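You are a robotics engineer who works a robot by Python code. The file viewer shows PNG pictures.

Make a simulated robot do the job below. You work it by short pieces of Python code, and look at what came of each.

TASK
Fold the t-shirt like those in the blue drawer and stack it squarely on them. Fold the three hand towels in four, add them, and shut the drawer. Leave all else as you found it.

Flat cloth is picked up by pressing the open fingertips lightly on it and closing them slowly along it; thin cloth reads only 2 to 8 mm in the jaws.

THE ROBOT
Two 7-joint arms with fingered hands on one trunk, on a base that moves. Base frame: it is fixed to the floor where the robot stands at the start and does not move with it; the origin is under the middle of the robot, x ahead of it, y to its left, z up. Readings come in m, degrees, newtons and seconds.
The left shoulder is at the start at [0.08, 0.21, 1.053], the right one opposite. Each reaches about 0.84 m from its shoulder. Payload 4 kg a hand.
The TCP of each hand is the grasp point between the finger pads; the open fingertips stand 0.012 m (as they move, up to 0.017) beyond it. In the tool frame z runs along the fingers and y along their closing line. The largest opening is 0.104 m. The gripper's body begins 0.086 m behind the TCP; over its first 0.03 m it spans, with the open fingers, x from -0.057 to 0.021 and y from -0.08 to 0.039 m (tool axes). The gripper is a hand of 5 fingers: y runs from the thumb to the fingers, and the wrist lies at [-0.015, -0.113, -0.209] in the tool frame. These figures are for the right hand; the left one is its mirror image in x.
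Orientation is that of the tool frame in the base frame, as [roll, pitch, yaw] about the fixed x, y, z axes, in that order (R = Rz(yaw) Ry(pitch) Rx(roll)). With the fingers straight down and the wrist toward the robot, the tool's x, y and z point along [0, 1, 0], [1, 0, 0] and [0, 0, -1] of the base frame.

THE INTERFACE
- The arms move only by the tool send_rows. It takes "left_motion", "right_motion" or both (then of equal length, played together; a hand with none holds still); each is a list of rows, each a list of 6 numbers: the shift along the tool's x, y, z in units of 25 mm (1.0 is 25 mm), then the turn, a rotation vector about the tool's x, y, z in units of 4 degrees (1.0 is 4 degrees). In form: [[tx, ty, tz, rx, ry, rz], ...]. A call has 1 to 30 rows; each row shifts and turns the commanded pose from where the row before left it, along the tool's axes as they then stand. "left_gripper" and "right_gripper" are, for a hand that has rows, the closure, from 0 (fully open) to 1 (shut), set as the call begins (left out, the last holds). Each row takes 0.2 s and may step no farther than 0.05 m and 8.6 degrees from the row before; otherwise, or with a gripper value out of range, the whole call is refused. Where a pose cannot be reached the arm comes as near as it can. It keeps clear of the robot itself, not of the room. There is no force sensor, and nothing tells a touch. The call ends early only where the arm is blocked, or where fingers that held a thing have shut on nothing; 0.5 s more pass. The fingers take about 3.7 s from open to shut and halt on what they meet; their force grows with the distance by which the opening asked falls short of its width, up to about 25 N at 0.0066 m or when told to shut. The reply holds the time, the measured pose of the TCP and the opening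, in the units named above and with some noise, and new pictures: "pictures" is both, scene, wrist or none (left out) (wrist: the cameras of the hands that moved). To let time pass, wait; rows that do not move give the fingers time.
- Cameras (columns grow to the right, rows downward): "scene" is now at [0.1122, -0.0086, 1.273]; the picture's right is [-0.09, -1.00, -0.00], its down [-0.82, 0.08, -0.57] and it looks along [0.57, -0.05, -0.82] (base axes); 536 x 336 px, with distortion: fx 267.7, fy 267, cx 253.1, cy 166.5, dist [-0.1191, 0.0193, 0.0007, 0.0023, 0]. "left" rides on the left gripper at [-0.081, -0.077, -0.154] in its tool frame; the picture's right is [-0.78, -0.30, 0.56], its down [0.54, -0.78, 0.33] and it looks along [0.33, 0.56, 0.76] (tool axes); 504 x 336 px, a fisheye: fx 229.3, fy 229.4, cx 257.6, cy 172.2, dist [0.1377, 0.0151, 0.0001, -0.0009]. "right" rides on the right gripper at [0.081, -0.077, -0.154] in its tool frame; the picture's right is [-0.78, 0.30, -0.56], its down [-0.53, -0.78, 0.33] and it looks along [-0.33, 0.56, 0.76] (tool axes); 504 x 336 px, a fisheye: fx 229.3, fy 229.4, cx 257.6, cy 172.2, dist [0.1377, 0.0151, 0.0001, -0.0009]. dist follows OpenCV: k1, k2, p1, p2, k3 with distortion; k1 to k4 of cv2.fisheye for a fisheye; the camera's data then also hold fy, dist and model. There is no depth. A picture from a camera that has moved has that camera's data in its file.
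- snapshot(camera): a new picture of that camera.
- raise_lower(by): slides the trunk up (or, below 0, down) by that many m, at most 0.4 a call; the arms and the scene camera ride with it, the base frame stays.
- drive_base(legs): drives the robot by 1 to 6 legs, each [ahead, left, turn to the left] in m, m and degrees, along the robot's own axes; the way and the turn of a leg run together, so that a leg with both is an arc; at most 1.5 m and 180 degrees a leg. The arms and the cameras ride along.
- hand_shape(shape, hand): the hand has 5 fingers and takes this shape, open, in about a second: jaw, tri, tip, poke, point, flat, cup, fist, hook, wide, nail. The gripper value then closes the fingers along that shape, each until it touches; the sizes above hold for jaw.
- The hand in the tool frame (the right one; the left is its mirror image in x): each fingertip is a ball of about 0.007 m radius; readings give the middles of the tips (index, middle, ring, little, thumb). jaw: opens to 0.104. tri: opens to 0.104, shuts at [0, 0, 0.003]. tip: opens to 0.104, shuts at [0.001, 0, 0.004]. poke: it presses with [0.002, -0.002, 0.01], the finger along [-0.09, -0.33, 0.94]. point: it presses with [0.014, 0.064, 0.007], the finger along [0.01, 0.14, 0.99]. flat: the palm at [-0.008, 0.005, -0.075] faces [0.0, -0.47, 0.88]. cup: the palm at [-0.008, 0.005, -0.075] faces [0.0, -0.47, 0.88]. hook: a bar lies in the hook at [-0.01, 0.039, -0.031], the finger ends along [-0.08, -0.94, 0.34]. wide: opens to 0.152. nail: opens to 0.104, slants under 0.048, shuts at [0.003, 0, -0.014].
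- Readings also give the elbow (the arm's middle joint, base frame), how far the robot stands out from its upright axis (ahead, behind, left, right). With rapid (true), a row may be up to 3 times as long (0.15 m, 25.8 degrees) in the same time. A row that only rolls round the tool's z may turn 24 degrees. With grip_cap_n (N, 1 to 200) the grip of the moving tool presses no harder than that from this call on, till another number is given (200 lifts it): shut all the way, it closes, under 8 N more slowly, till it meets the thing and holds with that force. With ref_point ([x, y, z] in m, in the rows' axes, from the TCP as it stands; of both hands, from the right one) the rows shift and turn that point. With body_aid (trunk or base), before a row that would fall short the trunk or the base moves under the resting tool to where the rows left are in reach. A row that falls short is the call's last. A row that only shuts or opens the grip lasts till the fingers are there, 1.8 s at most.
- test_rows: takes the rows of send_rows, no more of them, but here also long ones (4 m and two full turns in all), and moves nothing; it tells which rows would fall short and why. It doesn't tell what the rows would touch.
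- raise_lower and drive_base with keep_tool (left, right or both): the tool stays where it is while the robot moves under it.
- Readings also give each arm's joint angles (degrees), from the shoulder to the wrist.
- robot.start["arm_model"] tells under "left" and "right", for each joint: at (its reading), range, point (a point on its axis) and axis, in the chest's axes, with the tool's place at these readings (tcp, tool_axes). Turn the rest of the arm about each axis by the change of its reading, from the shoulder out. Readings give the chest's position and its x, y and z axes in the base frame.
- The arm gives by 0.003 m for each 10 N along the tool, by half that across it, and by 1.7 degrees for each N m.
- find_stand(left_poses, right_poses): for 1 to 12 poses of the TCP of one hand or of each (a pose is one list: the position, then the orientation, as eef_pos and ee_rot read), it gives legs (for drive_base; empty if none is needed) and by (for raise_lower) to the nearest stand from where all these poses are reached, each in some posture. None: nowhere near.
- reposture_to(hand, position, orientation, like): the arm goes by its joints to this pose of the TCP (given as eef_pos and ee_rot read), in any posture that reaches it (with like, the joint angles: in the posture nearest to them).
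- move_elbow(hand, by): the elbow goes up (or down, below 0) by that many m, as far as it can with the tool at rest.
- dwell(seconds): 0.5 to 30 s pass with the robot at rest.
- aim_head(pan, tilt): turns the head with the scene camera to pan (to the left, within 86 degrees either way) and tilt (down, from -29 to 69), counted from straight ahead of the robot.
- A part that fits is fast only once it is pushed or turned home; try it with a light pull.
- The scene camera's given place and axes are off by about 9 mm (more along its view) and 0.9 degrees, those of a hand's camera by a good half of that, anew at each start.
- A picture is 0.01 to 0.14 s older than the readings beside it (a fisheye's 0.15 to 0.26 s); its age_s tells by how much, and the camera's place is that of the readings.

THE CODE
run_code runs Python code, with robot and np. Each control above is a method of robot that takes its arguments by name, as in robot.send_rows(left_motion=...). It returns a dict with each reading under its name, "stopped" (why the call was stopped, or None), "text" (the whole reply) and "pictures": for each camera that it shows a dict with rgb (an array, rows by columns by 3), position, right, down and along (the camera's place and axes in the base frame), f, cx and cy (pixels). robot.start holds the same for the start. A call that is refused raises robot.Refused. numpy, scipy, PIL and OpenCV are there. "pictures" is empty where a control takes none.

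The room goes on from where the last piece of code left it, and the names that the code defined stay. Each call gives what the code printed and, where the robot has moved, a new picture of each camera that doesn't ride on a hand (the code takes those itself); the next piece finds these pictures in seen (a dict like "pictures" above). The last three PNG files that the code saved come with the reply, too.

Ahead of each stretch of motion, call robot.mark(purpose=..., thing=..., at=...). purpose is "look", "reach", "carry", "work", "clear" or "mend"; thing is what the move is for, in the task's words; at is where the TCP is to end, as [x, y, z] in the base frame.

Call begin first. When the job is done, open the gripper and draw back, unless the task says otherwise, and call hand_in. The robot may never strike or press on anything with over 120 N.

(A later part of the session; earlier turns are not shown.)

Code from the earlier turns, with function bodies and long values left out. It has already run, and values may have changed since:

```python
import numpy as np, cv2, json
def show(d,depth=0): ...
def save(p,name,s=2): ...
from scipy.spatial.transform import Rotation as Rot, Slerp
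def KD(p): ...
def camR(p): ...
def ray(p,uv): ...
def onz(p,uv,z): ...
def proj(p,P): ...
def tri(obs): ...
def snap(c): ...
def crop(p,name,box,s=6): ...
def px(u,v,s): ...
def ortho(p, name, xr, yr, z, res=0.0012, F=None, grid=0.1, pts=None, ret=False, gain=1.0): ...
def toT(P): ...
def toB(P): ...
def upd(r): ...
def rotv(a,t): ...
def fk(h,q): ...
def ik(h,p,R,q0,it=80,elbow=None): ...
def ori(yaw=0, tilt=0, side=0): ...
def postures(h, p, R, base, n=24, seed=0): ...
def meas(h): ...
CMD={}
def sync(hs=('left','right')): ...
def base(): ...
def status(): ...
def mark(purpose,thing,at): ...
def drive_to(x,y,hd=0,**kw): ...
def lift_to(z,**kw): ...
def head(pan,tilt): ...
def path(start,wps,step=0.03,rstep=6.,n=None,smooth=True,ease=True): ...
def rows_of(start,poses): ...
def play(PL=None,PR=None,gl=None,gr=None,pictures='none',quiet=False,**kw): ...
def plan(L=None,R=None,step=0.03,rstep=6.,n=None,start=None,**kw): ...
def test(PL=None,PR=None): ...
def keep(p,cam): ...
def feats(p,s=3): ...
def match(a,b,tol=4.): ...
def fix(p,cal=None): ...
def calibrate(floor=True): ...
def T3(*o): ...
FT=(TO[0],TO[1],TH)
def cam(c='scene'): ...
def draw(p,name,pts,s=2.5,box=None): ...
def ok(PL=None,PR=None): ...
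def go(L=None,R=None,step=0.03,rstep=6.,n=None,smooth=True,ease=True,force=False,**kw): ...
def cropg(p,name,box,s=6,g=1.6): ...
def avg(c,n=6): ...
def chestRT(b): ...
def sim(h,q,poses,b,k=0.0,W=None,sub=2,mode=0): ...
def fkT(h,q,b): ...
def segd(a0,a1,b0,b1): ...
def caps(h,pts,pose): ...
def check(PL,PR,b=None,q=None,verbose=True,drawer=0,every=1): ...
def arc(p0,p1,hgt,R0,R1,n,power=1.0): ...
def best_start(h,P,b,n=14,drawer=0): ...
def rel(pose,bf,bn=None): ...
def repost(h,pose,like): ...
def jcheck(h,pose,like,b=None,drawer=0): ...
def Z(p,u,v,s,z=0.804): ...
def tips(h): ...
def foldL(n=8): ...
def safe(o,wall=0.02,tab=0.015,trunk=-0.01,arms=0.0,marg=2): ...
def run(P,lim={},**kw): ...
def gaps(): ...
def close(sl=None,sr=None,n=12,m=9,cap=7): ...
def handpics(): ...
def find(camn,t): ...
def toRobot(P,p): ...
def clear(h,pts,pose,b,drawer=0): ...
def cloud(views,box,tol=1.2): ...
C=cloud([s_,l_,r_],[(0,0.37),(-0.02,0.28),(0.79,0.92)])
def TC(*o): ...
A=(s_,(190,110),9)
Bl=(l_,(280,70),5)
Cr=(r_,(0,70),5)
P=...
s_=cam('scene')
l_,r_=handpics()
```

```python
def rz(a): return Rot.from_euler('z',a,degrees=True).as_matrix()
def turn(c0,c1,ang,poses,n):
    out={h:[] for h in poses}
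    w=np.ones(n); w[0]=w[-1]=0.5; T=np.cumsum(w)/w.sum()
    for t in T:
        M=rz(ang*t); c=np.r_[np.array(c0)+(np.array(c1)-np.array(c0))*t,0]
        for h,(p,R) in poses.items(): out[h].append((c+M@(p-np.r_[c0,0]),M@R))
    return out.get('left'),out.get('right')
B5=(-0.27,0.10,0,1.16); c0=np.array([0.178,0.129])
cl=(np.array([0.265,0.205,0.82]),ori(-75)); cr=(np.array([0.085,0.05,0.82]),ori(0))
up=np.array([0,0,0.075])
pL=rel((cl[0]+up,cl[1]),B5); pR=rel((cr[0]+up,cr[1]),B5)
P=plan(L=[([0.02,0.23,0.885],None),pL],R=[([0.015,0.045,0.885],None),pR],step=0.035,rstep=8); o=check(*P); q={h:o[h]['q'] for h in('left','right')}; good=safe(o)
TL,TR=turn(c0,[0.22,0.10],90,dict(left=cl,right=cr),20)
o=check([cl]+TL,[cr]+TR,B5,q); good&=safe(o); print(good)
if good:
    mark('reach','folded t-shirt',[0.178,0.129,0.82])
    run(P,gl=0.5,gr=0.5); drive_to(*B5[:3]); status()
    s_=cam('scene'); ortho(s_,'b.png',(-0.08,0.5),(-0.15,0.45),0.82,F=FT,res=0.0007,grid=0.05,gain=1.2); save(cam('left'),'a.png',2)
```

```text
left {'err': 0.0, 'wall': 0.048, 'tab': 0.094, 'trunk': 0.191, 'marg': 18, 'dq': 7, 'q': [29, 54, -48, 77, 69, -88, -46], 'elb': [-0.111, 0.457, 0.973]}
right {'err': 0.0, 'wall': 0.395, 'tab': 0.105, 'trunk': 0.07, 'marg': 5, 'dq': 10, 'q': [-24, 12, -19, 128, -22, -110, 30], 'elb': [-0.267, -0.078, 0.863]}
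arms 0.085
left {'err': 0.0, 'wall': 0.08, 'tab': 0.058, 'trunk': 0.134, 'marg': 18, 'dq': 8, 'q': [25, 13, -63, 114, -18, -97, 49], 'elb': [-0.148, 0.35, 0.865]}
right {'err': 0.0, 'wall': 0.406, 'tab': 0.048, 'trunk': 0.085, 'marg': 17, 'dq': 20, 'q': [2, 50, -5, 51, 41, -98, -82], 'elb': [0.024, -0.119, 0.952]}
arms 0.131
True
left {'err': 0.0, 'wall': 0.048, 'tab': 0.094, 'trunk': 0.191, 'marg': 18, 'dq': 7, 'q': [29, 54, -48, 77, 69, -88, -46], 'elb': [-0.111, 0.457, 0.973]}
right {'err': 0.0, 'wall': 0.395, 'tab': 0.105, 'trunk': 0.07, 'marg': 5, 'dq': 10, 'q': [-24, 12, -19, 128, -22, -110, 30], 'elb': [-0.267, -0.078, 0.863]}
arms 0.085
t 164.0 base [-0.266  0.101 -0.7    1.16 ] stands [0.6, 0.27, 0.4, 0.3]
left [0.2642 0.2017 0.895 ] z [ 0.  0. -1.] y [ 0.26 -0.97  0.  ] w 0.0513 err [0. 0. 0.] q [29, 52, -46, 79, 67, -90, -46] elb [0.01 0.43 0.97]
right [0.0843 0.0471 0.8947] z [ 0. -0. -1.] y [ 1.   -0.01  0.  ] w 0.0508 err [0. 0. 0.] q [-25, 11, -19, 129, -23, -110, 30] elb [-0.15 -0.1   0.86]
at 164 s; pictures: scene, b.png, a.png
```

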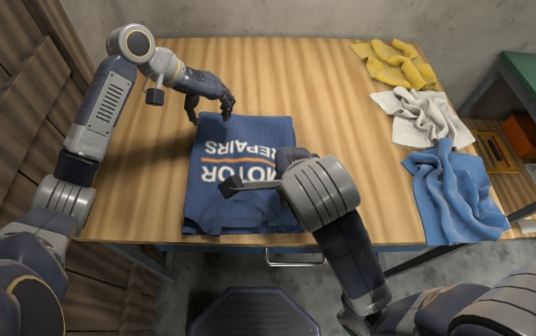

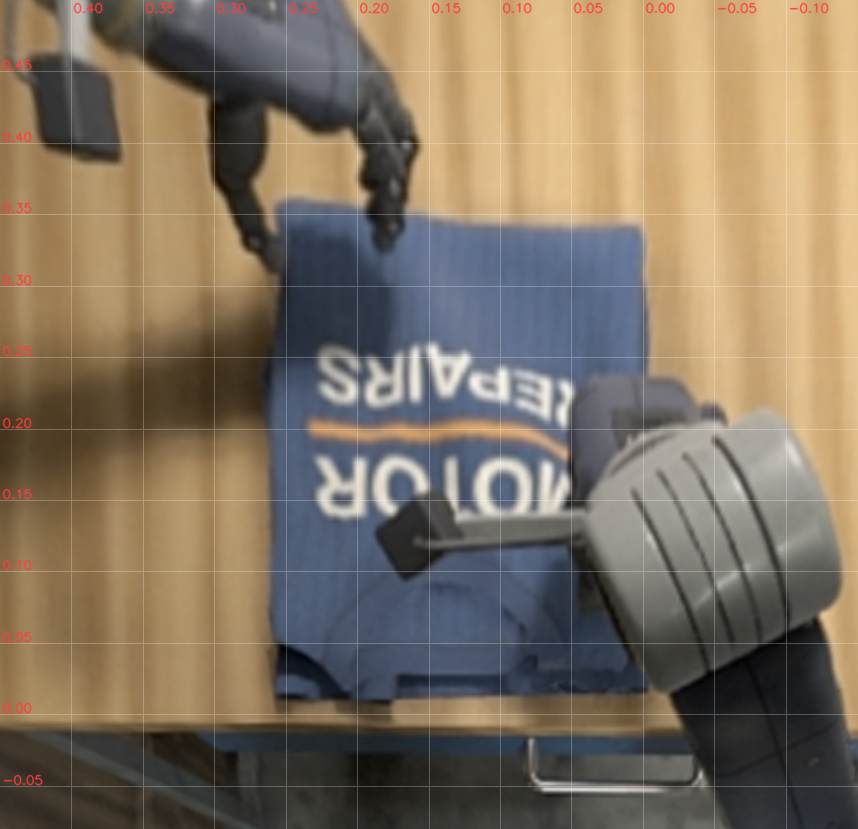

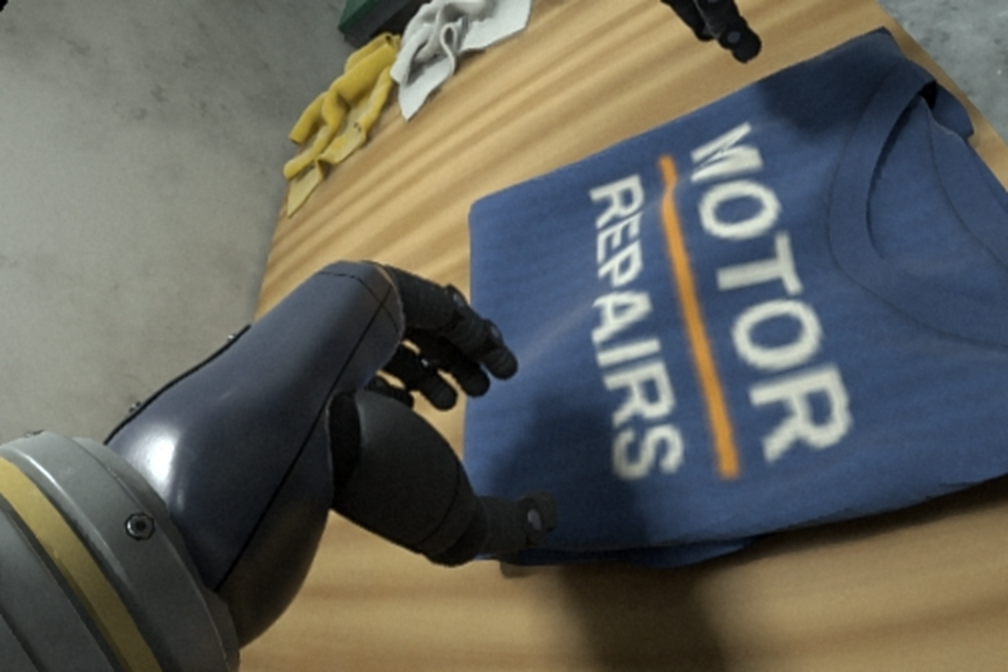

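```python
def dz(h): return (meas(h)[0]-CMD[h][0])[2]
def touch(hs,zmin=0.8105,thr=0.0016,step=0.003,base0=None):
    b0=base0 or {h:np.clip(dz(h),-0.0012,0.0005) for h in hs}; todo=set(hs)
    while True:
        todo={h for h in todo if dz(h)-b0[h]<thr and CMD[h][0][2]>zmin+1e-4}
        if not todo: break
        P={h:[(np.r_[CMD[h][0][:2],max(zmin,CMD[h][0][2]-step)],CMD[h][1])] for h in todo}
        play(P.get('left'),P.get('right')); print({h:(round(CMD[h][0][2],4),round(dz(h),4)) for h in hs})
P=plan(L=[([0.262,0.203,0.826],ori(-75))],R=[([0.085,0.05,0.826],ori(0))],step=0.025); run(P); gaps()
touch(['left','right'])
l_,r_=handpics()
```

```text
left {'err': 0.0, 'wall': 0.081, 'tab': 0.064, 'trunk': 0.235, 'marg': 27, 'dq': 2, 'q': [31, 45, -50, 75, 64, -83, -53], 'elb': [-0.016, 0.426, 0.94]}
right {'err': 0.0, 'wall': 0.415, 'tab': 0.064, 'trunk': 0.068, 'marg': 8, 'dq': 6, 'q': [-24, -2, -18, 123, -24, -92, 34], 'elb': [-0.214, -0.126, 0.861]}
arms 0.152
left gap idx/mid-thumb 0.0667 0.0671 dz 0.0007 | right gap idx/mid-thumb 0.067 0.0674 dz -0.0001 | 
{'left': (np.float64(0.823), np.float64(0.001)), 'right': (np.float64(0.823), np.float64(0.0004))}
{'left': (np.float64(0.82), np.float64(0.0021)), 'right': (np.float64(0.82), np.float64(0.0011))}
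{'left': (np.float64(0.82), np.float64(0.0021)), 'right': (np.float64(0.817), np.float64(0.0032))}
at 168 s; pictures: scene, h.png
```

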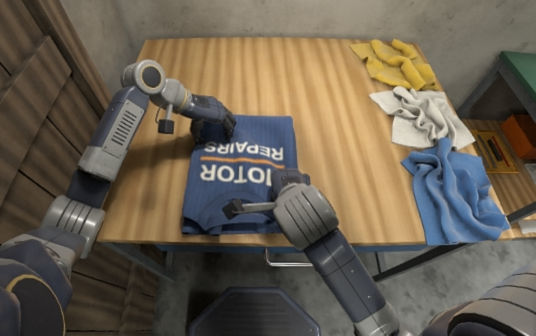

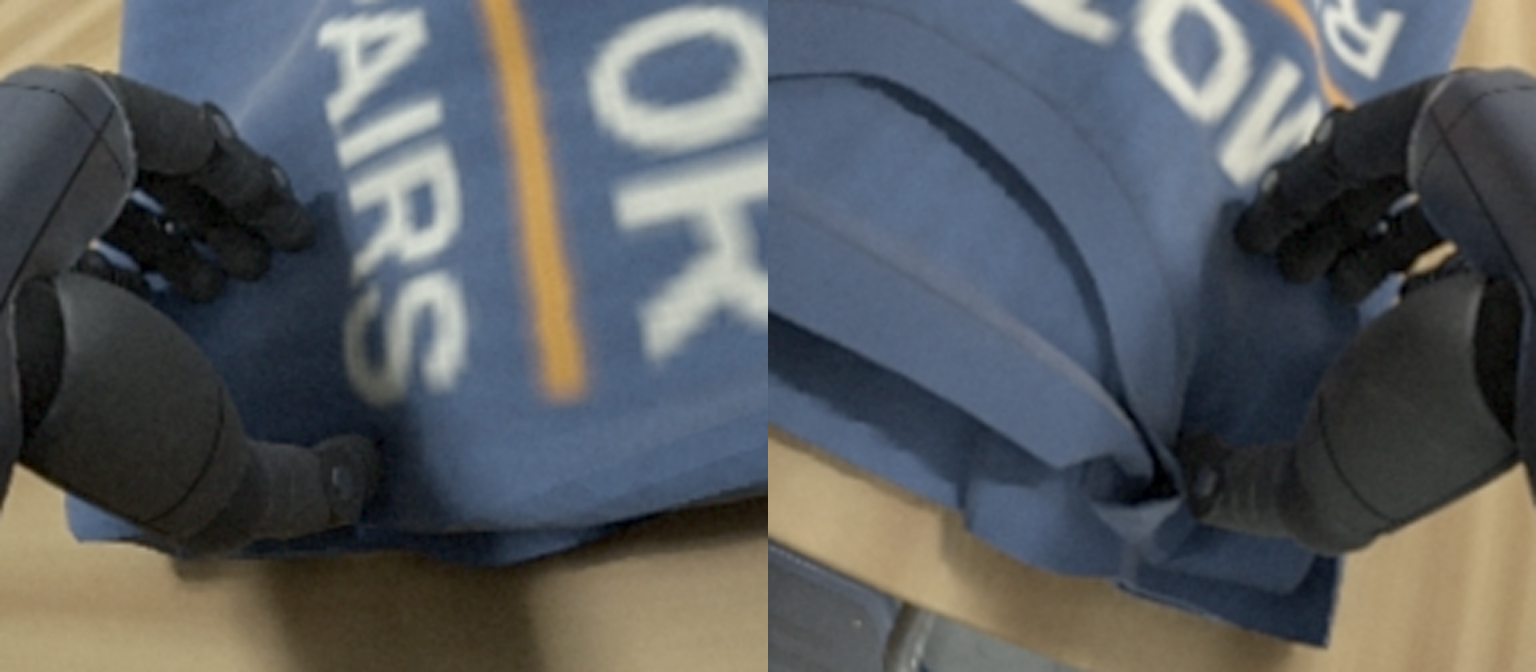

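```python
mark('work','folded t-shirt, turning it',[0.22,0.10,0.82])
ps={'left':(np.r_[CMD['left'][0][:2],0.8198],CMD['left'][1]),'right':(np.r_[CMD['right'][0][:2],0.818],CMD['right'][1])}
TL,TR=turn(c0,[0.22,0.10],90,ps,22)
o=check(TL,TR); assert safe(o) and ok(TL,TR)
r=play(TL[:7],TR[:7]); gaps()
s_=cam('scene'); cropg(s_,'a.png',(130,70,370,270),4,1.2); l_,r_=handpics()
```

```text
left {'err': 0.0, 'wall': 0.089, 'tab': 0.058, 'trunk': 0.131, 'marg': 18, 'dq': 7, 'q': [23, 11, -61, 114, -20, -97, 48], 'elb': [-0.148, 0.344, 0.864]}
right {'err': 0.0, 'wall': 0.406, 'tab': 0.048, 'trunk': 0.086, 'marg': 17, 'dq': 8, 'q': [1, 49, -5, 52, 41, -98, -82], 'elb': [0.024, -0.118, 0.95]}
arms 0.127
left gap idx/mid-thumb 0.0671 0.0671 dz 0.002 | right gap idx/mid-thumb 0.066 0.0683 dz 0.0024 |
at 171 s; pictures: scene, a.png, h.png
```

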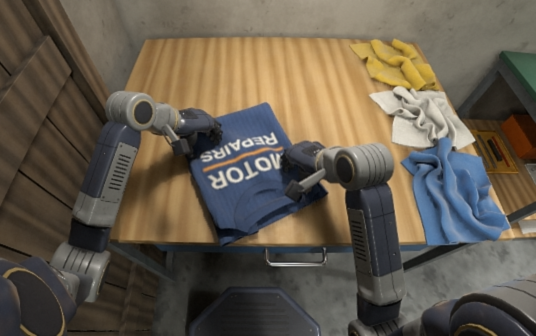

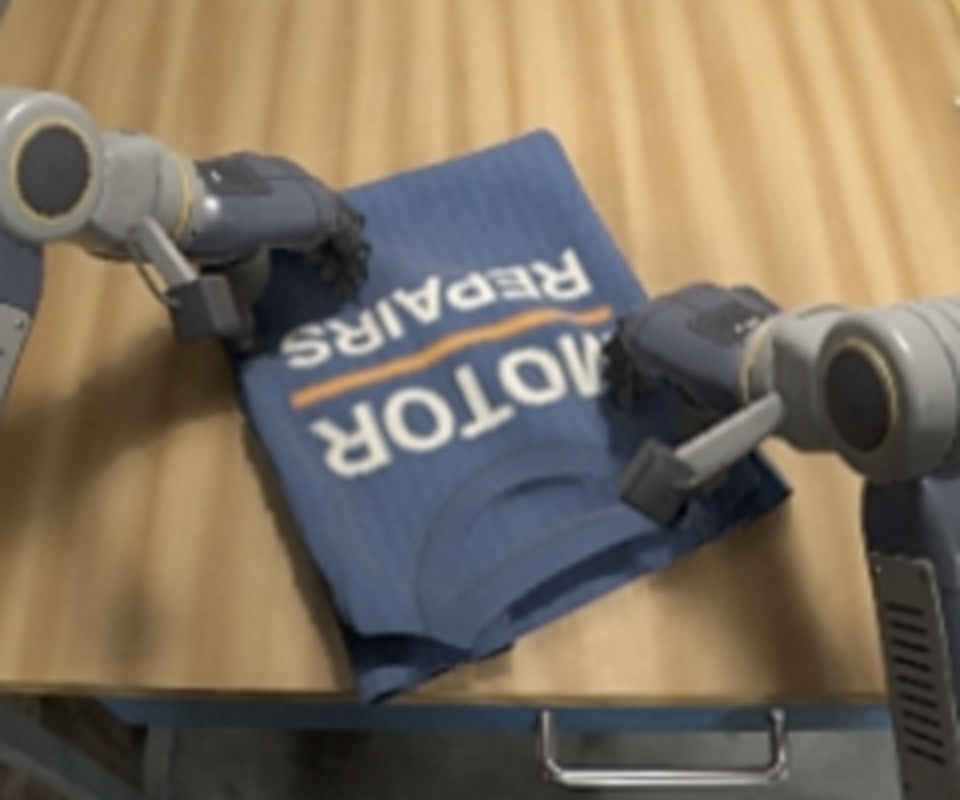

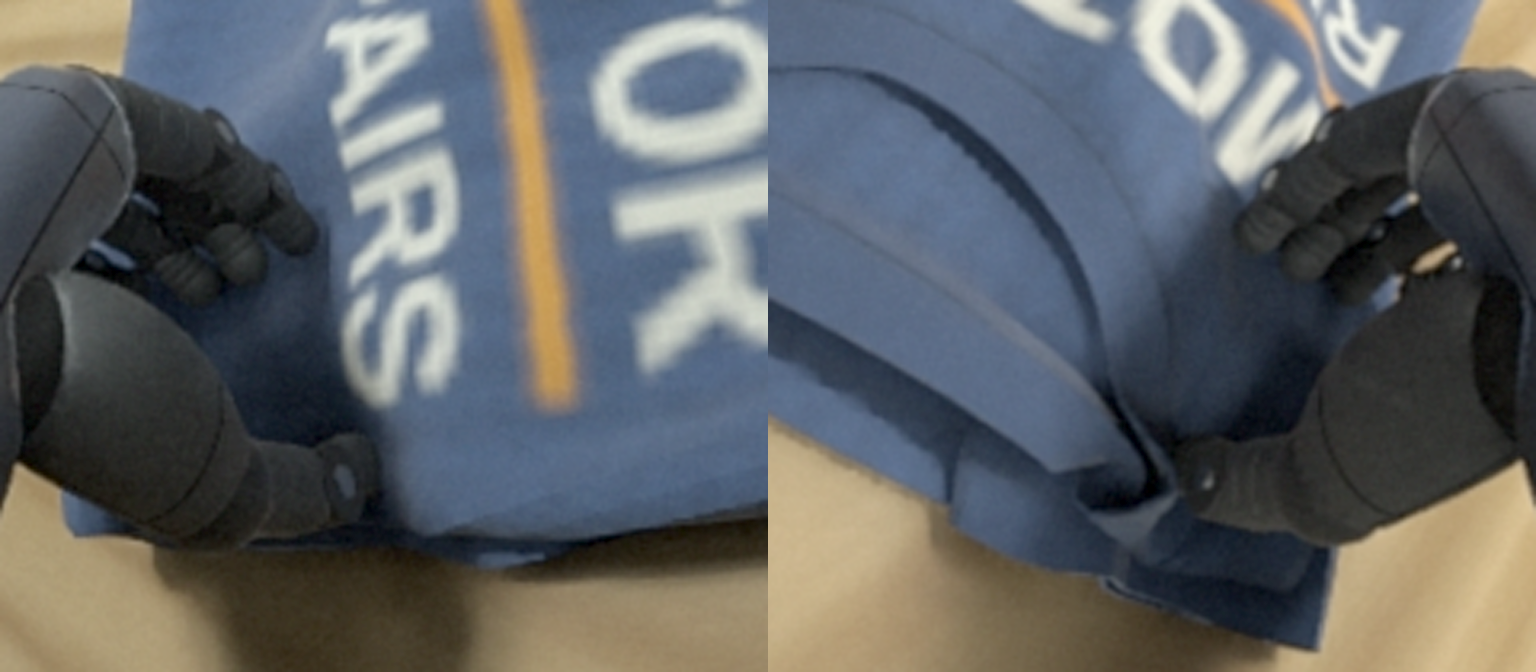

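```python
r=play(TL[7:],TR[7:]); gaps()
c1=np.array([0.22,0.10])
cl=(np.array([0.292,0.195,0.82]),ori(-72)); cr=(np.array([0.148,0.003,0.82]),ori(0))
pl,Rl=CMD['left']; pr,Rr=CMD['right']
P=plan(L=[(pl+[0,0,0.05],None),(cl[0]+[-0.02,0,0.065],ori(-62)),(cl[0]+[0,0,0.045],cl[1])],R=[(pr+[0,0,0.05],None),(cr[0]+[0.02,0,0.065],ori(10)),(cr[0]+[0,0,0.045],cr[1])],step=0.03,rstep=8)
run(P); status()
s_=cam('scene'); ortho(s_,'b.png',(-0.03,0.5),(-0.2,0.4),0.82,F=FT,res=0.0007,grid=0.05,gain=1.2,pts=[cl[0],cr[0]]); save(cam('left'),'a.png',2); save(cam('right'),'c.png',2)
```

```text
left gap idx/mid-thumb 0.0671 0.0677 dz 0.0017 | right gap idx/mid-thumb 0.0667 0.067 dz 0.0021 | 
left {'err': 0.0, 'wall': 0.095, 'tab': 0.059, 'trunk': 0.126, 'marg': 6, 'dq': 10, 'q': [25, 51, -44, 71, 63, -85, -48], 'elb': [0.014, 0.414, 0.96]}
right {'err': 0.0, 'wall': 0.406, 'tab': 0.048, 'trunk': 0.116, 'marg': 12, 'dq': 9, 'q': [-17, 10, -8, 121, -13, -97, 19], 'elb': [-0.158, -0.103, 0.862]}
arms 0.102
t 178.9 base [-0.266  0.101 -0.7    1.161] stands [0.63, 0.27, 0.39, 0.29]
left [0.2922 0.1952 0.8648] z [ 0. -0. -1.] y [ 0.31 -0.95  0.  ] w 0.0527 err [ 0.0002  0.0002 -0.0002] q [25, 51, -44, 72, 63, -85, -48] elb [0.01 0.41 0.96]
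right [0.1477 0.003  0.8656] z [ 0. -0. -1.] y [ 1. -0.  0.] w 0.0521 err [-0.0003 -0.      0.0006] q [-18, 10, -6, 122, -14, -97, 19] elb [-0.16 -0.1   0.86]
at 179 s; pictures: scene, b.png, a.png, c.png
```

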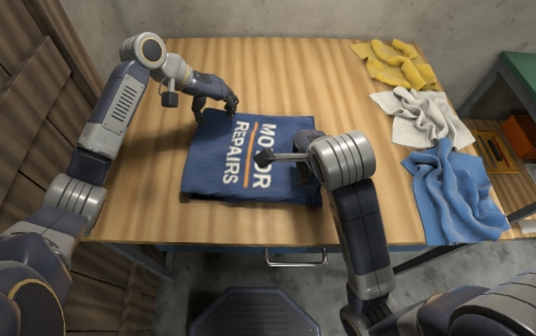

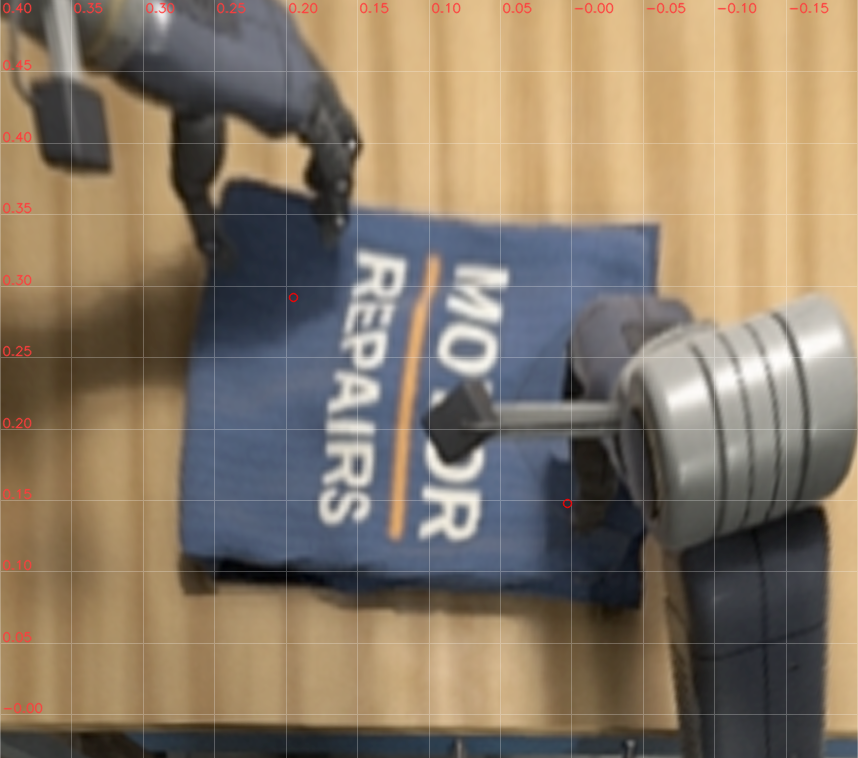

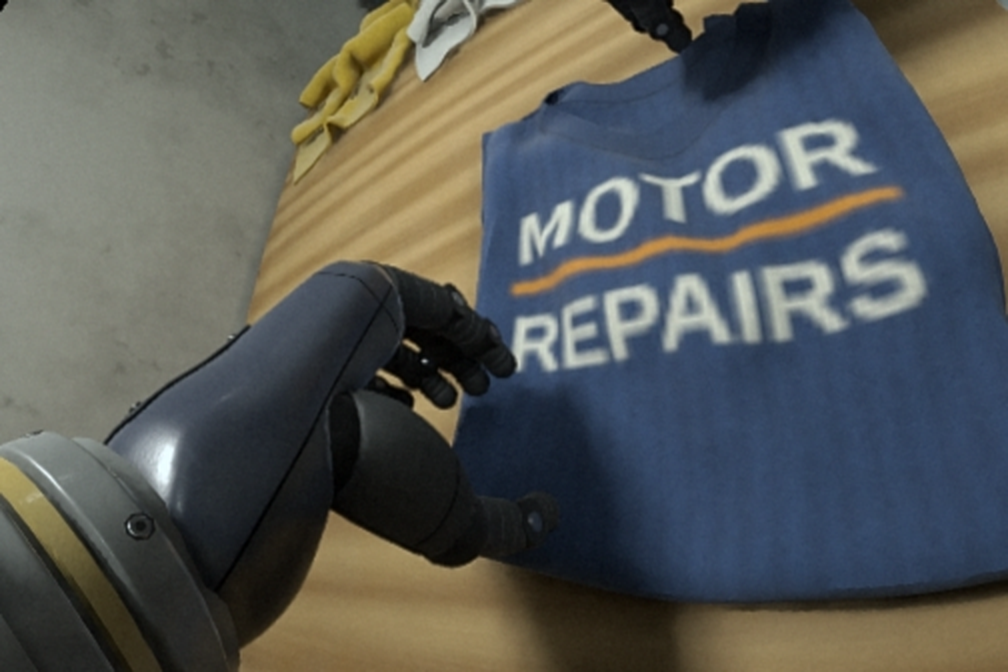

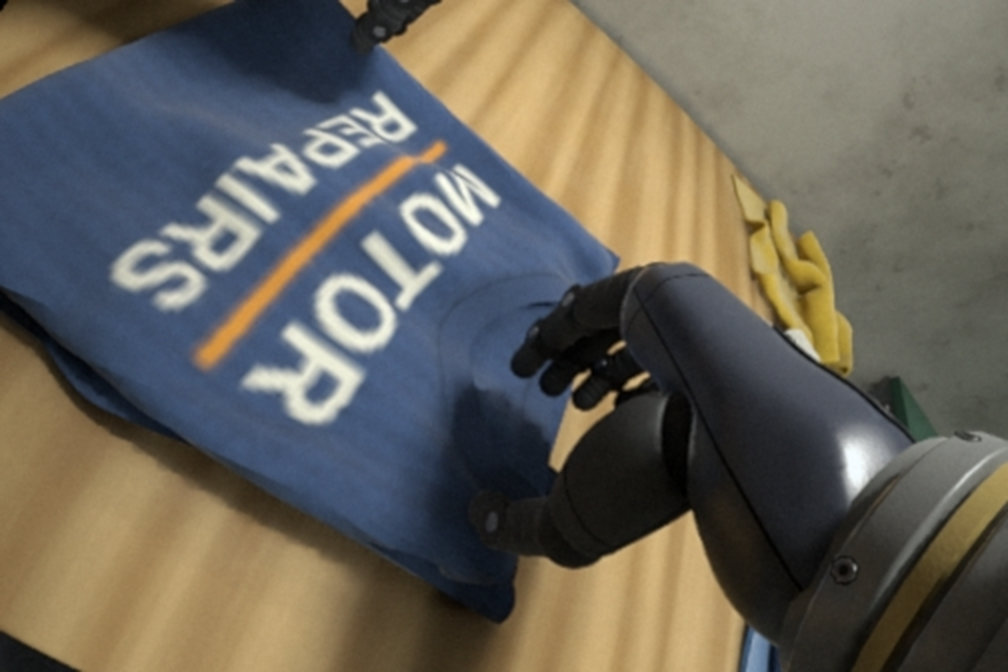

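```python
P=plan(L=[([0.295,0.195,0.823],None)],R=[([0.142,0.008,0.823],None)],step=0.02); run(P); gaps()
touch(['left','right'],base0=dict(left=0,right=0),thr=0.0015,step=0.0025)
ps={h:CMD[h] for h in('left','right')}
TL,TR=turn([0.218,0.10],[0.205,-0.03],96,ps,22)
run((TL,TR)); gaps()
pl,Rl=CMD['left']; pr,Rr=CMD['right']
mark('clear','folded t-shirt',[0.2,-0.03,0.92])
P=plan(L=[(pl+[0,0,0.05],None),([0.12,0.20,0.94],ori(-25))],R=[(pr+[0,0,0.05],None),([0.15,-0.22,0.94],ori(45))],step=0.035,rstep=8)
run(P); status()
s_=cam('scene'); ortho(s_,'b.png',(-0.03,0.5),(-0.3,0.3),0.82,F=FT,res=0.0007,grid=0.05,gain=1.2); save(cam('left'),'a.png',2); save(cam('right'),'c.png',2)
```

```text
left {'err': 0.0, 'wall': 0.098, 'tab': 0.061, 'trunk': 0.235, 'marg': 31, 'dq': 2, 'q': [25, 48, -46, 67, 62, -80, -53], 'elb': [0.004, 0.41, 0.95]}
right {'err': 0.0, 'wall': 0.457, 'tab': 0.061, 'trunk': 0.116, 'marg': 20, 'dq': 3, 'q': [-19, 3, -7, 118, -15, -87, 22], 'elb': [-0.194, -0.113, 0.86]}
arms 0.152
left gap idx/mid-thumb 0.0671 0.0676 dz 0.0 | right gap idx/mid-thumb 0.0667 0.0684 dz 0.0004 | 
{'left': (np.float64(0.8205), np.float64(0.0006)), 'right': (np.float64(0.8205), np.float64(0.0013))}
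{'left': (np.float64(0.818), np.float64(0.0013)), 'right': (np.float64(0.818), np.float64(0.0022))}
{'left': (np.float64(0.8155), np.float64(0.0032)), 'right': (np.float64(0.818), np.float64(0.0025))}
left {'err': 0.0, 'wall': 0.099, 'tab': 0.047, 'trunk': 0.121, 'marg': 1, 'dq': 11, 'q': [-28, 27, -42, 94, -21, -114, 82], 'elb': [-0.07, 0.264, 0.887]}
right {'err': 0.0, 'wall': 0.389, 'tab': 0.048, 'trunk': 0.12, 'marg': 10, 'dq': 9, 'q': [11, 55, -3, 41, 39, -105, -99], 'elb': [0.039, -0.158, 0.974]}
arms 0.011
Traceback (most recent call last):
  File "code64", line 5, in <module>
    run((TL,TR)); gaps()
    ~~~^^^^^^^^^
  File "code42", line 8, in run
    if not safe(o,**{k:v for k,v in lim.items() if k!='drawer'}): raise RuntimeError('clearance')
                                                                  ^^^^^^^^^^^^^^^^^^^^^^^^^^^^^^^
RuntimeError: clearance
at 182 s; pictures: scene
```

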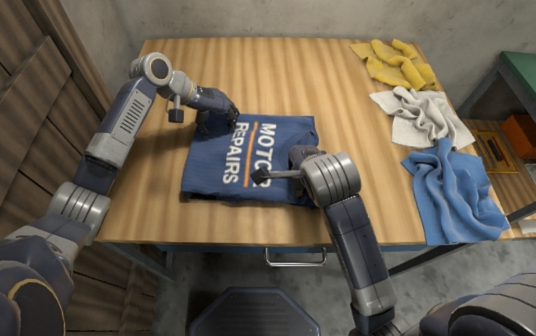

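```python
ps={'left':(np.r_[CMD['left'][0][:2],0.8165],CMD['left'][1]),'right':CMD['right']}
TL,TR=turn([0.218,0.10],[0.205,0.09],96,ps,22)
run((TL,TR)); gaps()
s_=cam('scene'); ortho(s_,'b.png',(-0.03,0.5),(-0.3,0.3),0.82,F=FT,res=0.0007,grid=0.05,gain=1.2); save(cam('left'),'a.png',2); save(cam('right'),'c.png',2)
```

```text
left {'err': 0.0, 'wall': 0.096, 'tab': 0.054, 'trunk': 0.108, 'marg': 7, 'dq': 9, 'q': [14, 11, -66, 114, -27, -108, 65], 'elb': [-0.142, 0.34, 0.864]}
right {'err': 0.0, 'wall': 0.389, 'tab': 0.048, 'trunk': 0.12, 'marg': 17, 'dq': 7, 'q': [-1, 53, -6, 45, 42, -98, -87], 'elb': [0.038, -0.11, 0.965]}
arms 0.082
left gap idx/mid-thumb 0.0667 0.0676 dz 0.0024 | right gap idx/mid-thumb 0.0672 0.0681 dz 0.0024 |
at 189 s; pictures: scene, b.png, a.png, c.png
```

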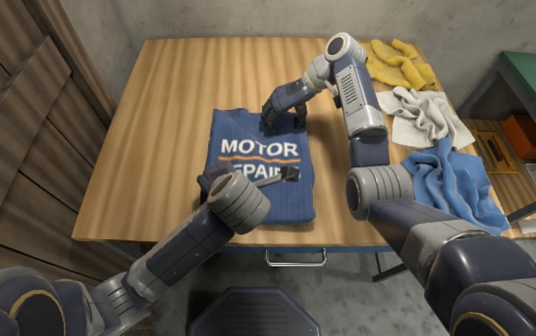

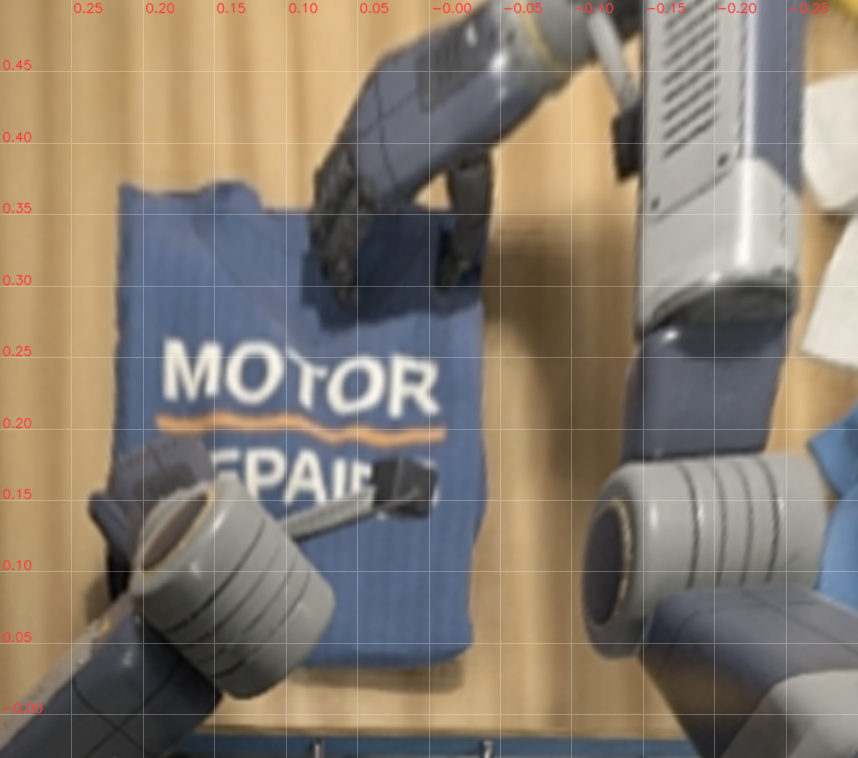

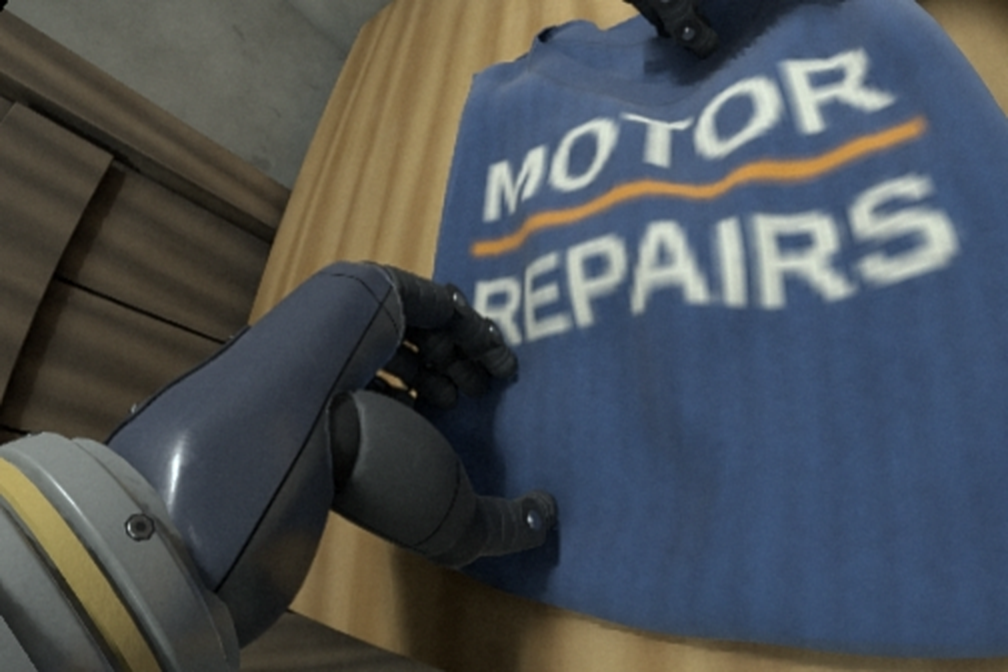

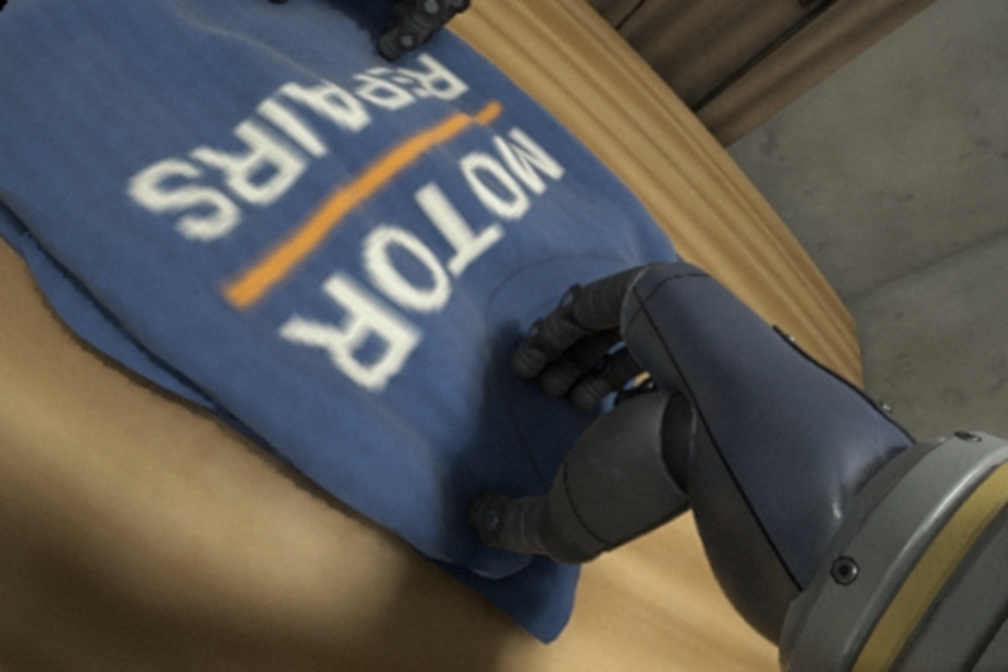

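```python
mark('carry','folded t-shirt',[0.2,-0.083,0.82])
b=base(); r=drive_to(b[0],b[1]-0.176,b[2]); gaps()
pl,Rl=CMD['left']; pr,Rr=CMD['right']
mark('clear','folded t-shirt',[0.2,-0.083,0.92])
P=plan(L=[(pl+[0,0,0.05],None),([0.12,0.17,0.93],ori(-20))],R=[(pr+[0,0,0.05],None),([0.2,-0.27,0.94],ori(45))],step=0.035,rstep=8)
run(P); status()
s_=avg('scene'); ortho(s_,'b.png',(-0.03,0.5),(-0.35,0.25),0.82,F=FT,res=0.0007,grid=0.05,gain=1.2); l_=avg('left'); r_=avg('right'); save(l_,'a.png',2); save(r_,'c.png',2)
print(cloud([s_,l_,r_],[(0,0.4),(-0.22,0.06),(0.79,0.92)]).round(3))
```

```text
left gap idx/mid-thumb 0.0667 0.0676 dz 0.0 | right gap idx/mid-thumb 0.066 0.0669 dz 0.0 | 
left {'err': 0.0, 'wall': 0.297, 'tab': 0.075, 'trunk': 0.083, 'marg': 1, 'dq': 43, 'q': [40, 22, -18, 128, 33, -114, -18], 'elb': [-0.122, 0.196, 0.875]}
right {'err': 0.0, 'wall': 0.389, 'tab': 0.052, 'trunk': 0.202, 'marg': 1, 'dq': 9, 'q': [14, 35, -2, 105, 35, -114, -35], 'elb': [-0.041, -0.327, 0.905]}
arms 0.078
Traceback (most recent call last):
  File "code66", line 6, in <module>
    run(P); status()
    ~~~^^^
  File "code42", line 8, in run
    if not safe(o,**{k:v for k,v in lim.items() if k!='drawer'}): raise RuntimeError('clearance')
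                                                                  ^^^^^^^^^^^^^^^^^^^^^^^^^^^^^^^
RuntimeError: clearance
at 196 s; pictures: scene
```

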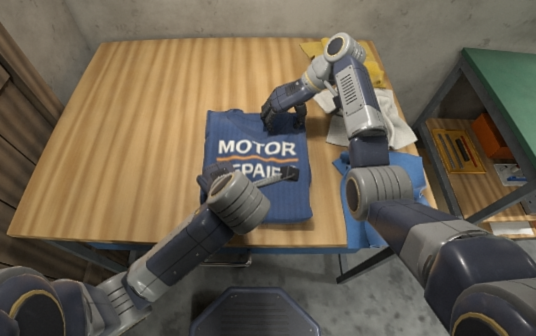

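```python
lift_to(1.23)
mark('reach','blue drawer handle',[-0.02,-0.012,0.712])
drive_to(-0.43,-0.12,0); status()
s_=avg('scene'); ortho(s_,'b.png',(-0.03,0.5),(-0.35,0.25),0.82,F=FT,res=0.0007,grid=0.05,gain=1.2)
HL=ori(0,50); HPL=np.array([-0.0205,-0.012,0.7115]); pre=HPL-HL[:,2]*0.06
P=[(pre,HL)]+path((pre,HL),[(HPL,HL)])+path((HPL,HL),[(HPL-[0.14,0,0],HL)])
for r in best_start('left',P,base(),24)[:6]: print(r)
Pd=plan(L=[([-0.09,0.0,0.87],ori(10,20)),([-0.085,-0.012,0.78],ori(0,45)),(pre,HL)],R=[([0.05,-0.3,0.95],ori(30,10))],step=0.035,rstep=8); o=check(*Pd)
o=check(P,None,q=dict(left=o['left']['q'],right=o['right']['q']))
```

```text
t 199.9 base [-0.435 -0.123  0.4    1.23 ] stands [0.64, 0.27, 0.31, 0.28]
left [-0.0612 -0.0624  0.8882] z [ 0.  0. -1.] y [0.91 0.42 0.01] w 0.0516 err [0. 0. 0.] q [14, 12, -66, 115, -27, -108, 66] elb [-0.31  0.12  0.94]
right [ 0.1411 -0.1932  0.8892] z [-0.  0. -1.] y [-0.12  0.99  0.  ] w 0.051 err [0. 0. 0.] q [-1, 53, -4, 46, 41, -98, -86] elb [-0.13 -0.33  1.03]
(np.float64(0.0899999999931035), array([-11., -28., -15.,  77.,  35.,  46., -33.]), array([0.379, 0.053, 0.078]), 32, np.float64(0.0), array([-0.512,  0.122,  0.974]))
(np.float64(0.08999999998382772), array([-21., -27., -12.,  77.,  44.,  49., -37.]), array([0.356, 0.053, 0.084]), 34, np.float64(0.0), array([-0.5  ,  0.145,  0.971]))
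(np.float64(0.0899999999788446), array([-29., -26., -10.,  77.,  52.,  52., -41.]), array([0.338, 0.053, 0.085]), 35, np.float64(0.0), array([-0.487,  0.164,  0.969]))
(np.float64(0.08999999997474177), array([-48., -25.,  -3.,  77.,  65.,  58., -46.]), array([0.31 , 0.053, 0.085]), 38, np.float64(0.0), array([-0.456,  0.197,  0.967]))
(np.float64(0.08999999997420075), array([-56., -25.,  -0.,  77.,  69.,  61., -48.]), array([0.302, 0.053, 0.085]), 36, np.float64(0.0), array([-0.441,  0.207,  0.967]))
(np.float64(0.08999999997209587), array([ -29.,  -26.,  -10.,   77., -129.,  -51.,  139.]), array([0.328, 0.053, 0.085]), 26, np.float64(0.0), array([-0.489,  0.162,  0.969]))
left {'err': 0.0, 'wall': 0.351, 'tab': 0.099, 'trunk': 0.034, 'marg': 14, 'dq': 31, 'q': [-27, -26, -10, 77, -130, -51, 140], 'elb': [-0.49, 0.16, 0.969]}
right {'err': 0.0, 'wall': 0.564, 'tab': 0.13, 'trunk': 0.167, 'marg': 17, 'dq': 10, 'q': [4, 16, 8, 111, 27, -90, -33], 'elb': [-0.29, -0.333, 0.937]}
arms 0.093
left {'err': 0.0, 'wall': 0.33, 'tab': 0.053, 'trunk': 0.085, 'marg': 26, 'dq': 7, 'q': [-32, -30, -20, 66, -126, -70, 143], 'elb': [-0.495, 0.182, 0.979]}
right {'err': 0.0, 'wall': 0.673, 'tab': 0.183, 'trunk': 0.167, 'marg': 25, 'dq': 0, 'q': [4, 16, 8, 111, 27, -90, -33], 'elb': [-0.29, -0.333, 0.937]}
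arms 0.205
at 200 s; pictures: scene, b.png
```

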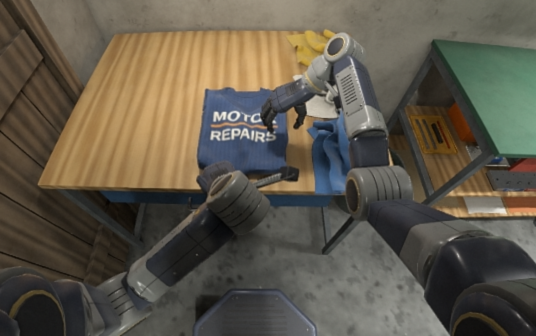

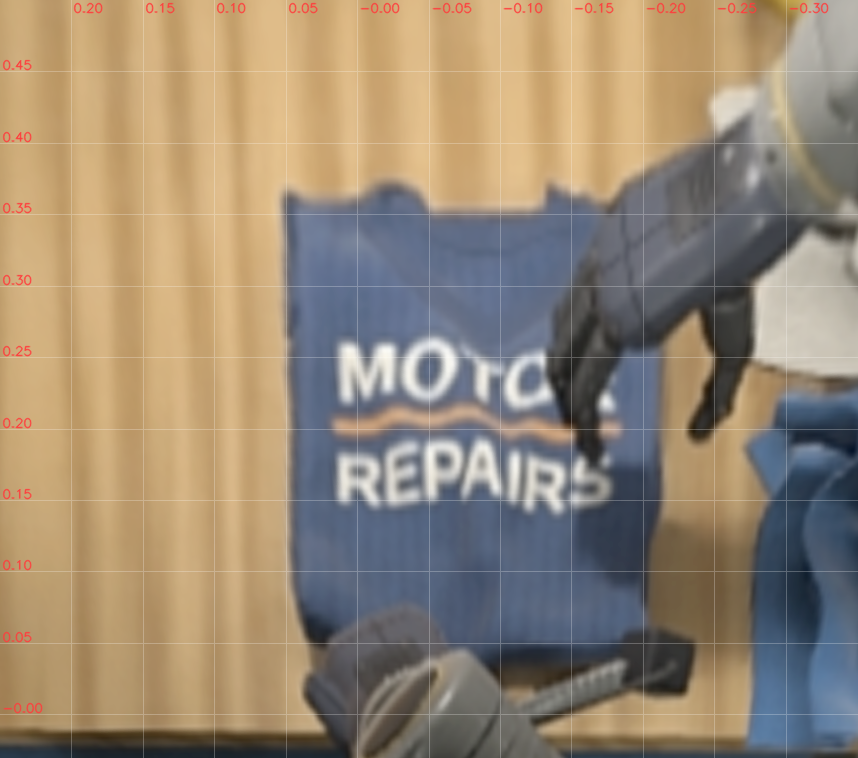

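```python
run(Pd,gl=0.68); status()
l_=cam('left'); s_=cam('scene')
hb=[[-0.029,y,0.7145] for y in np.linspace(-0.065,0.065,8)]
draw(l_,'a.png',hb,5,(170,120,380,300))
ortho(s_,'b.png',(-0.12,0.45),(-0.35,0.25),0.82,F=FT,res=0.0007,grid=0.05,gain=1.2)
ortho(s_,'c.png',(-0.1,0.02),(-0.1,0.1),0.7145,F=FT,res=0.0003,grid=0.02,gain=1.4)
```

```text
left {'err': 0.0, 'wall': 0.351, 'tab': 0.099, 'trunk': 0.034, 'marg': 14, 'dq': 31, 'q': [-27, -26, -10, 77, -130, -51, 140], 'elb': [-0.49, 0.16, 0.969]}
right {'err': 0.0, 'wall': 0.564, 'tab': 0.13, 'trunk': 0.167, 'marg': 17, 'dq': 10, 'q': [4, 16, 8, 111, 27, -90, -33], 'elb': [-0.29, -0.333, 0.937]}
arms 0.093
t 202.5 base [-0.435 -0.123  0.4    1.229] stands [0.55, 0.27, 0.36, 0.32]
left [-0.0657 -0.0123  0.7504] z [ 0.77  0.   -0.64] y [0.64 0.   0.77] w 0.0316 err [ 0.0008 -0.0003  0.0003] q [-28, -27, -11, 77, -130, -52, 140] elb [-0.49  0.16  0.97]
right [ 0.0494 -0.3001  0.9506] z [ 0.15  0.09 -0.98] y [0.85 0.49 0.17] w 0.051 err [-0.0006 -0.0001  0.0006] q [3, 16, 10, 113, 27, -91, -33] elb [-0.29 -0.33  0.94]
at 203 s; pictures: scene, a.png, b.png, c.png
```

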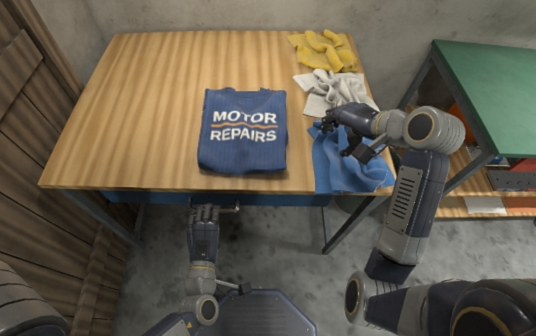

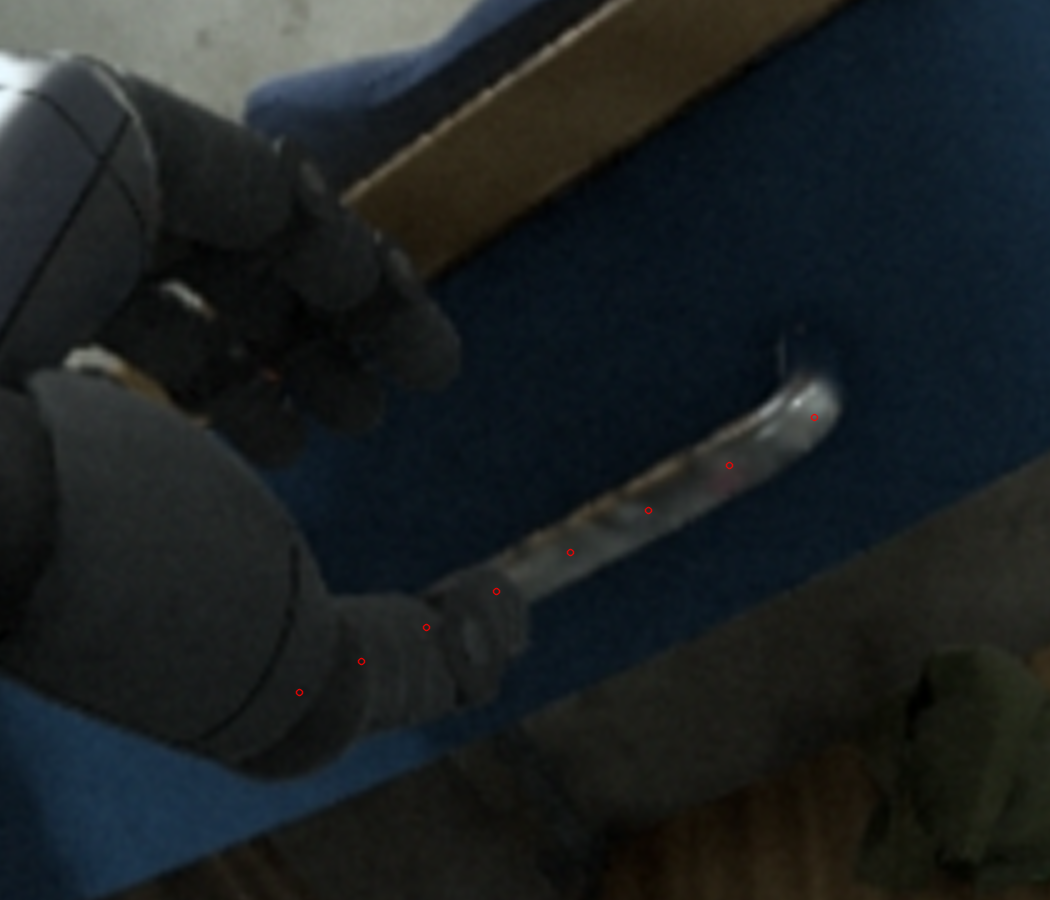

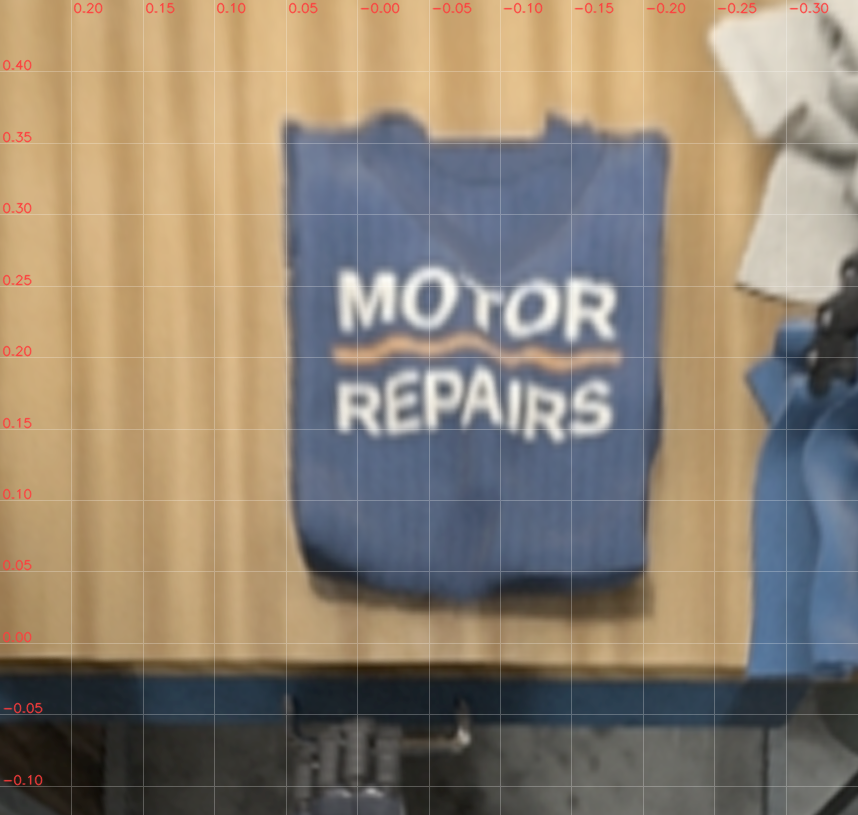

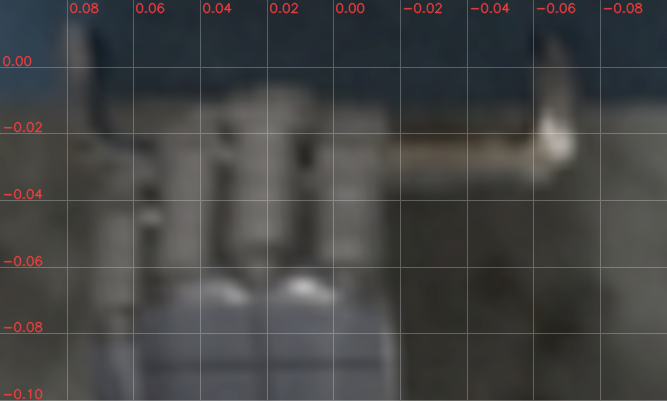

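```python
HPL=np.array([-0.0235,-0.012,0.7115])
run(plan(L=[(HPL,HL)],step=0.02))
r=play(PL=[CMD['left']],gl=1,grip_cap_n=200); print(tips('left')[[0,1,4]])
mark('work','blue drawer',HPL-[0.44,0,0])
b=base(); r=drive_to(b[0]-0.30,b[1],b[2]); status()
p,R=CMD['left']
r=run(plan(L=[([p[0]-0.045,p[1],p[2]],R)],step=0.012),lim=dict(drawer=0.0)); status()
save(cam('scene'),'a.png',2.5)
```

```text
left {'err': 0.0, 'wall': 0.353, 'tab': 0.056, 'trunk': 0.139, 'marg': 27, 'dq': 5, 'q': [-32, -16, -4, 64, -131, -51, 145], 'elb': [-0.445, 0.144, 0.947]}
right {'err': 0.0, 'wall': 0.678, 'tab': 0.186, 'trunk': 0.165, 'marg': 24, 'dq': 0, 'q': [3, 16, 10, 113, 27, -91, -33], 'elb': [-0.291, -0.331, 0.936]}
arms 0.208
[[-0.006   0.004   0.0051]
 [ 0.0112  0.0046  0.0029]
 [-0.0003 -0.0088  0.0029]]
t 207.7 base [-0.732 -0.118  0.2    1.229] stands [0.55, 0.27, 0.34, 0.32]
left [-0.319  -0.0093  0.7094] z [ 0.77  0.   -0.64] y [ 0.64 -0.01  0.77] w 0.0 err [0. 0. 0.] q [-30, -17, -5, 64, -133, -52, 146] elb [-0.74  0.14  0.95]
right [-0.2478 -0.2986  0.9504] z [ 0.15  0.09 -0.99] y [0.85 0.49 0.17] w 0.051 err [0. 0. 0.] q [3, 16, 10, 113, 27, -91, -33] elb [-0.59 -0.33  0.94]
left {'err': 0.0, 'wall': 0.349, 'tab': 0.358, 'trunk': 0.143, 'marg': 27, 'dq': 2, 'q': [-33, -21, -9, 65, -128, -58, 144], 'elb': [-0.758, 0.163, 0.956]}
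right {'err': 0.0, 'wall': 0.822, 'tab': 0.314, 'trunk': 0.165, 'marg': 24, 'dq': 0, 'q': [3, 16, 10, 113, 27, -91, -33], 'elb': [-0.588, -0.327, 0.936]}
arms 0.225
t 209.0 base [-0.732 -0.118  0.3    1.229] stands [0.55, 0.27, 0.35, 0.32]
left [-0.3583 -0.0087  0.7093] z [ 0.77  0.01 -0.64] y [ 0.64 -0.01  0.77] w 0.0 err [ 0.0057  0.0006 -0.0001] q [-31, -21, -9, 66, -131, -57, 144] elb [-0.76  0.16  0.96]
right [-0.2476 -0.2986  0.9501] z [ 0.15  0.09 -0.99] y [0.85 0.49 0.17] w 0.051 err [ 0.0002 -0.     -0.0003] q [3, 16, 10, 113, 27, -91, -33] elb [-0.59 -0.33  0.94]
at 209 s; pictures: scene, a.png
```

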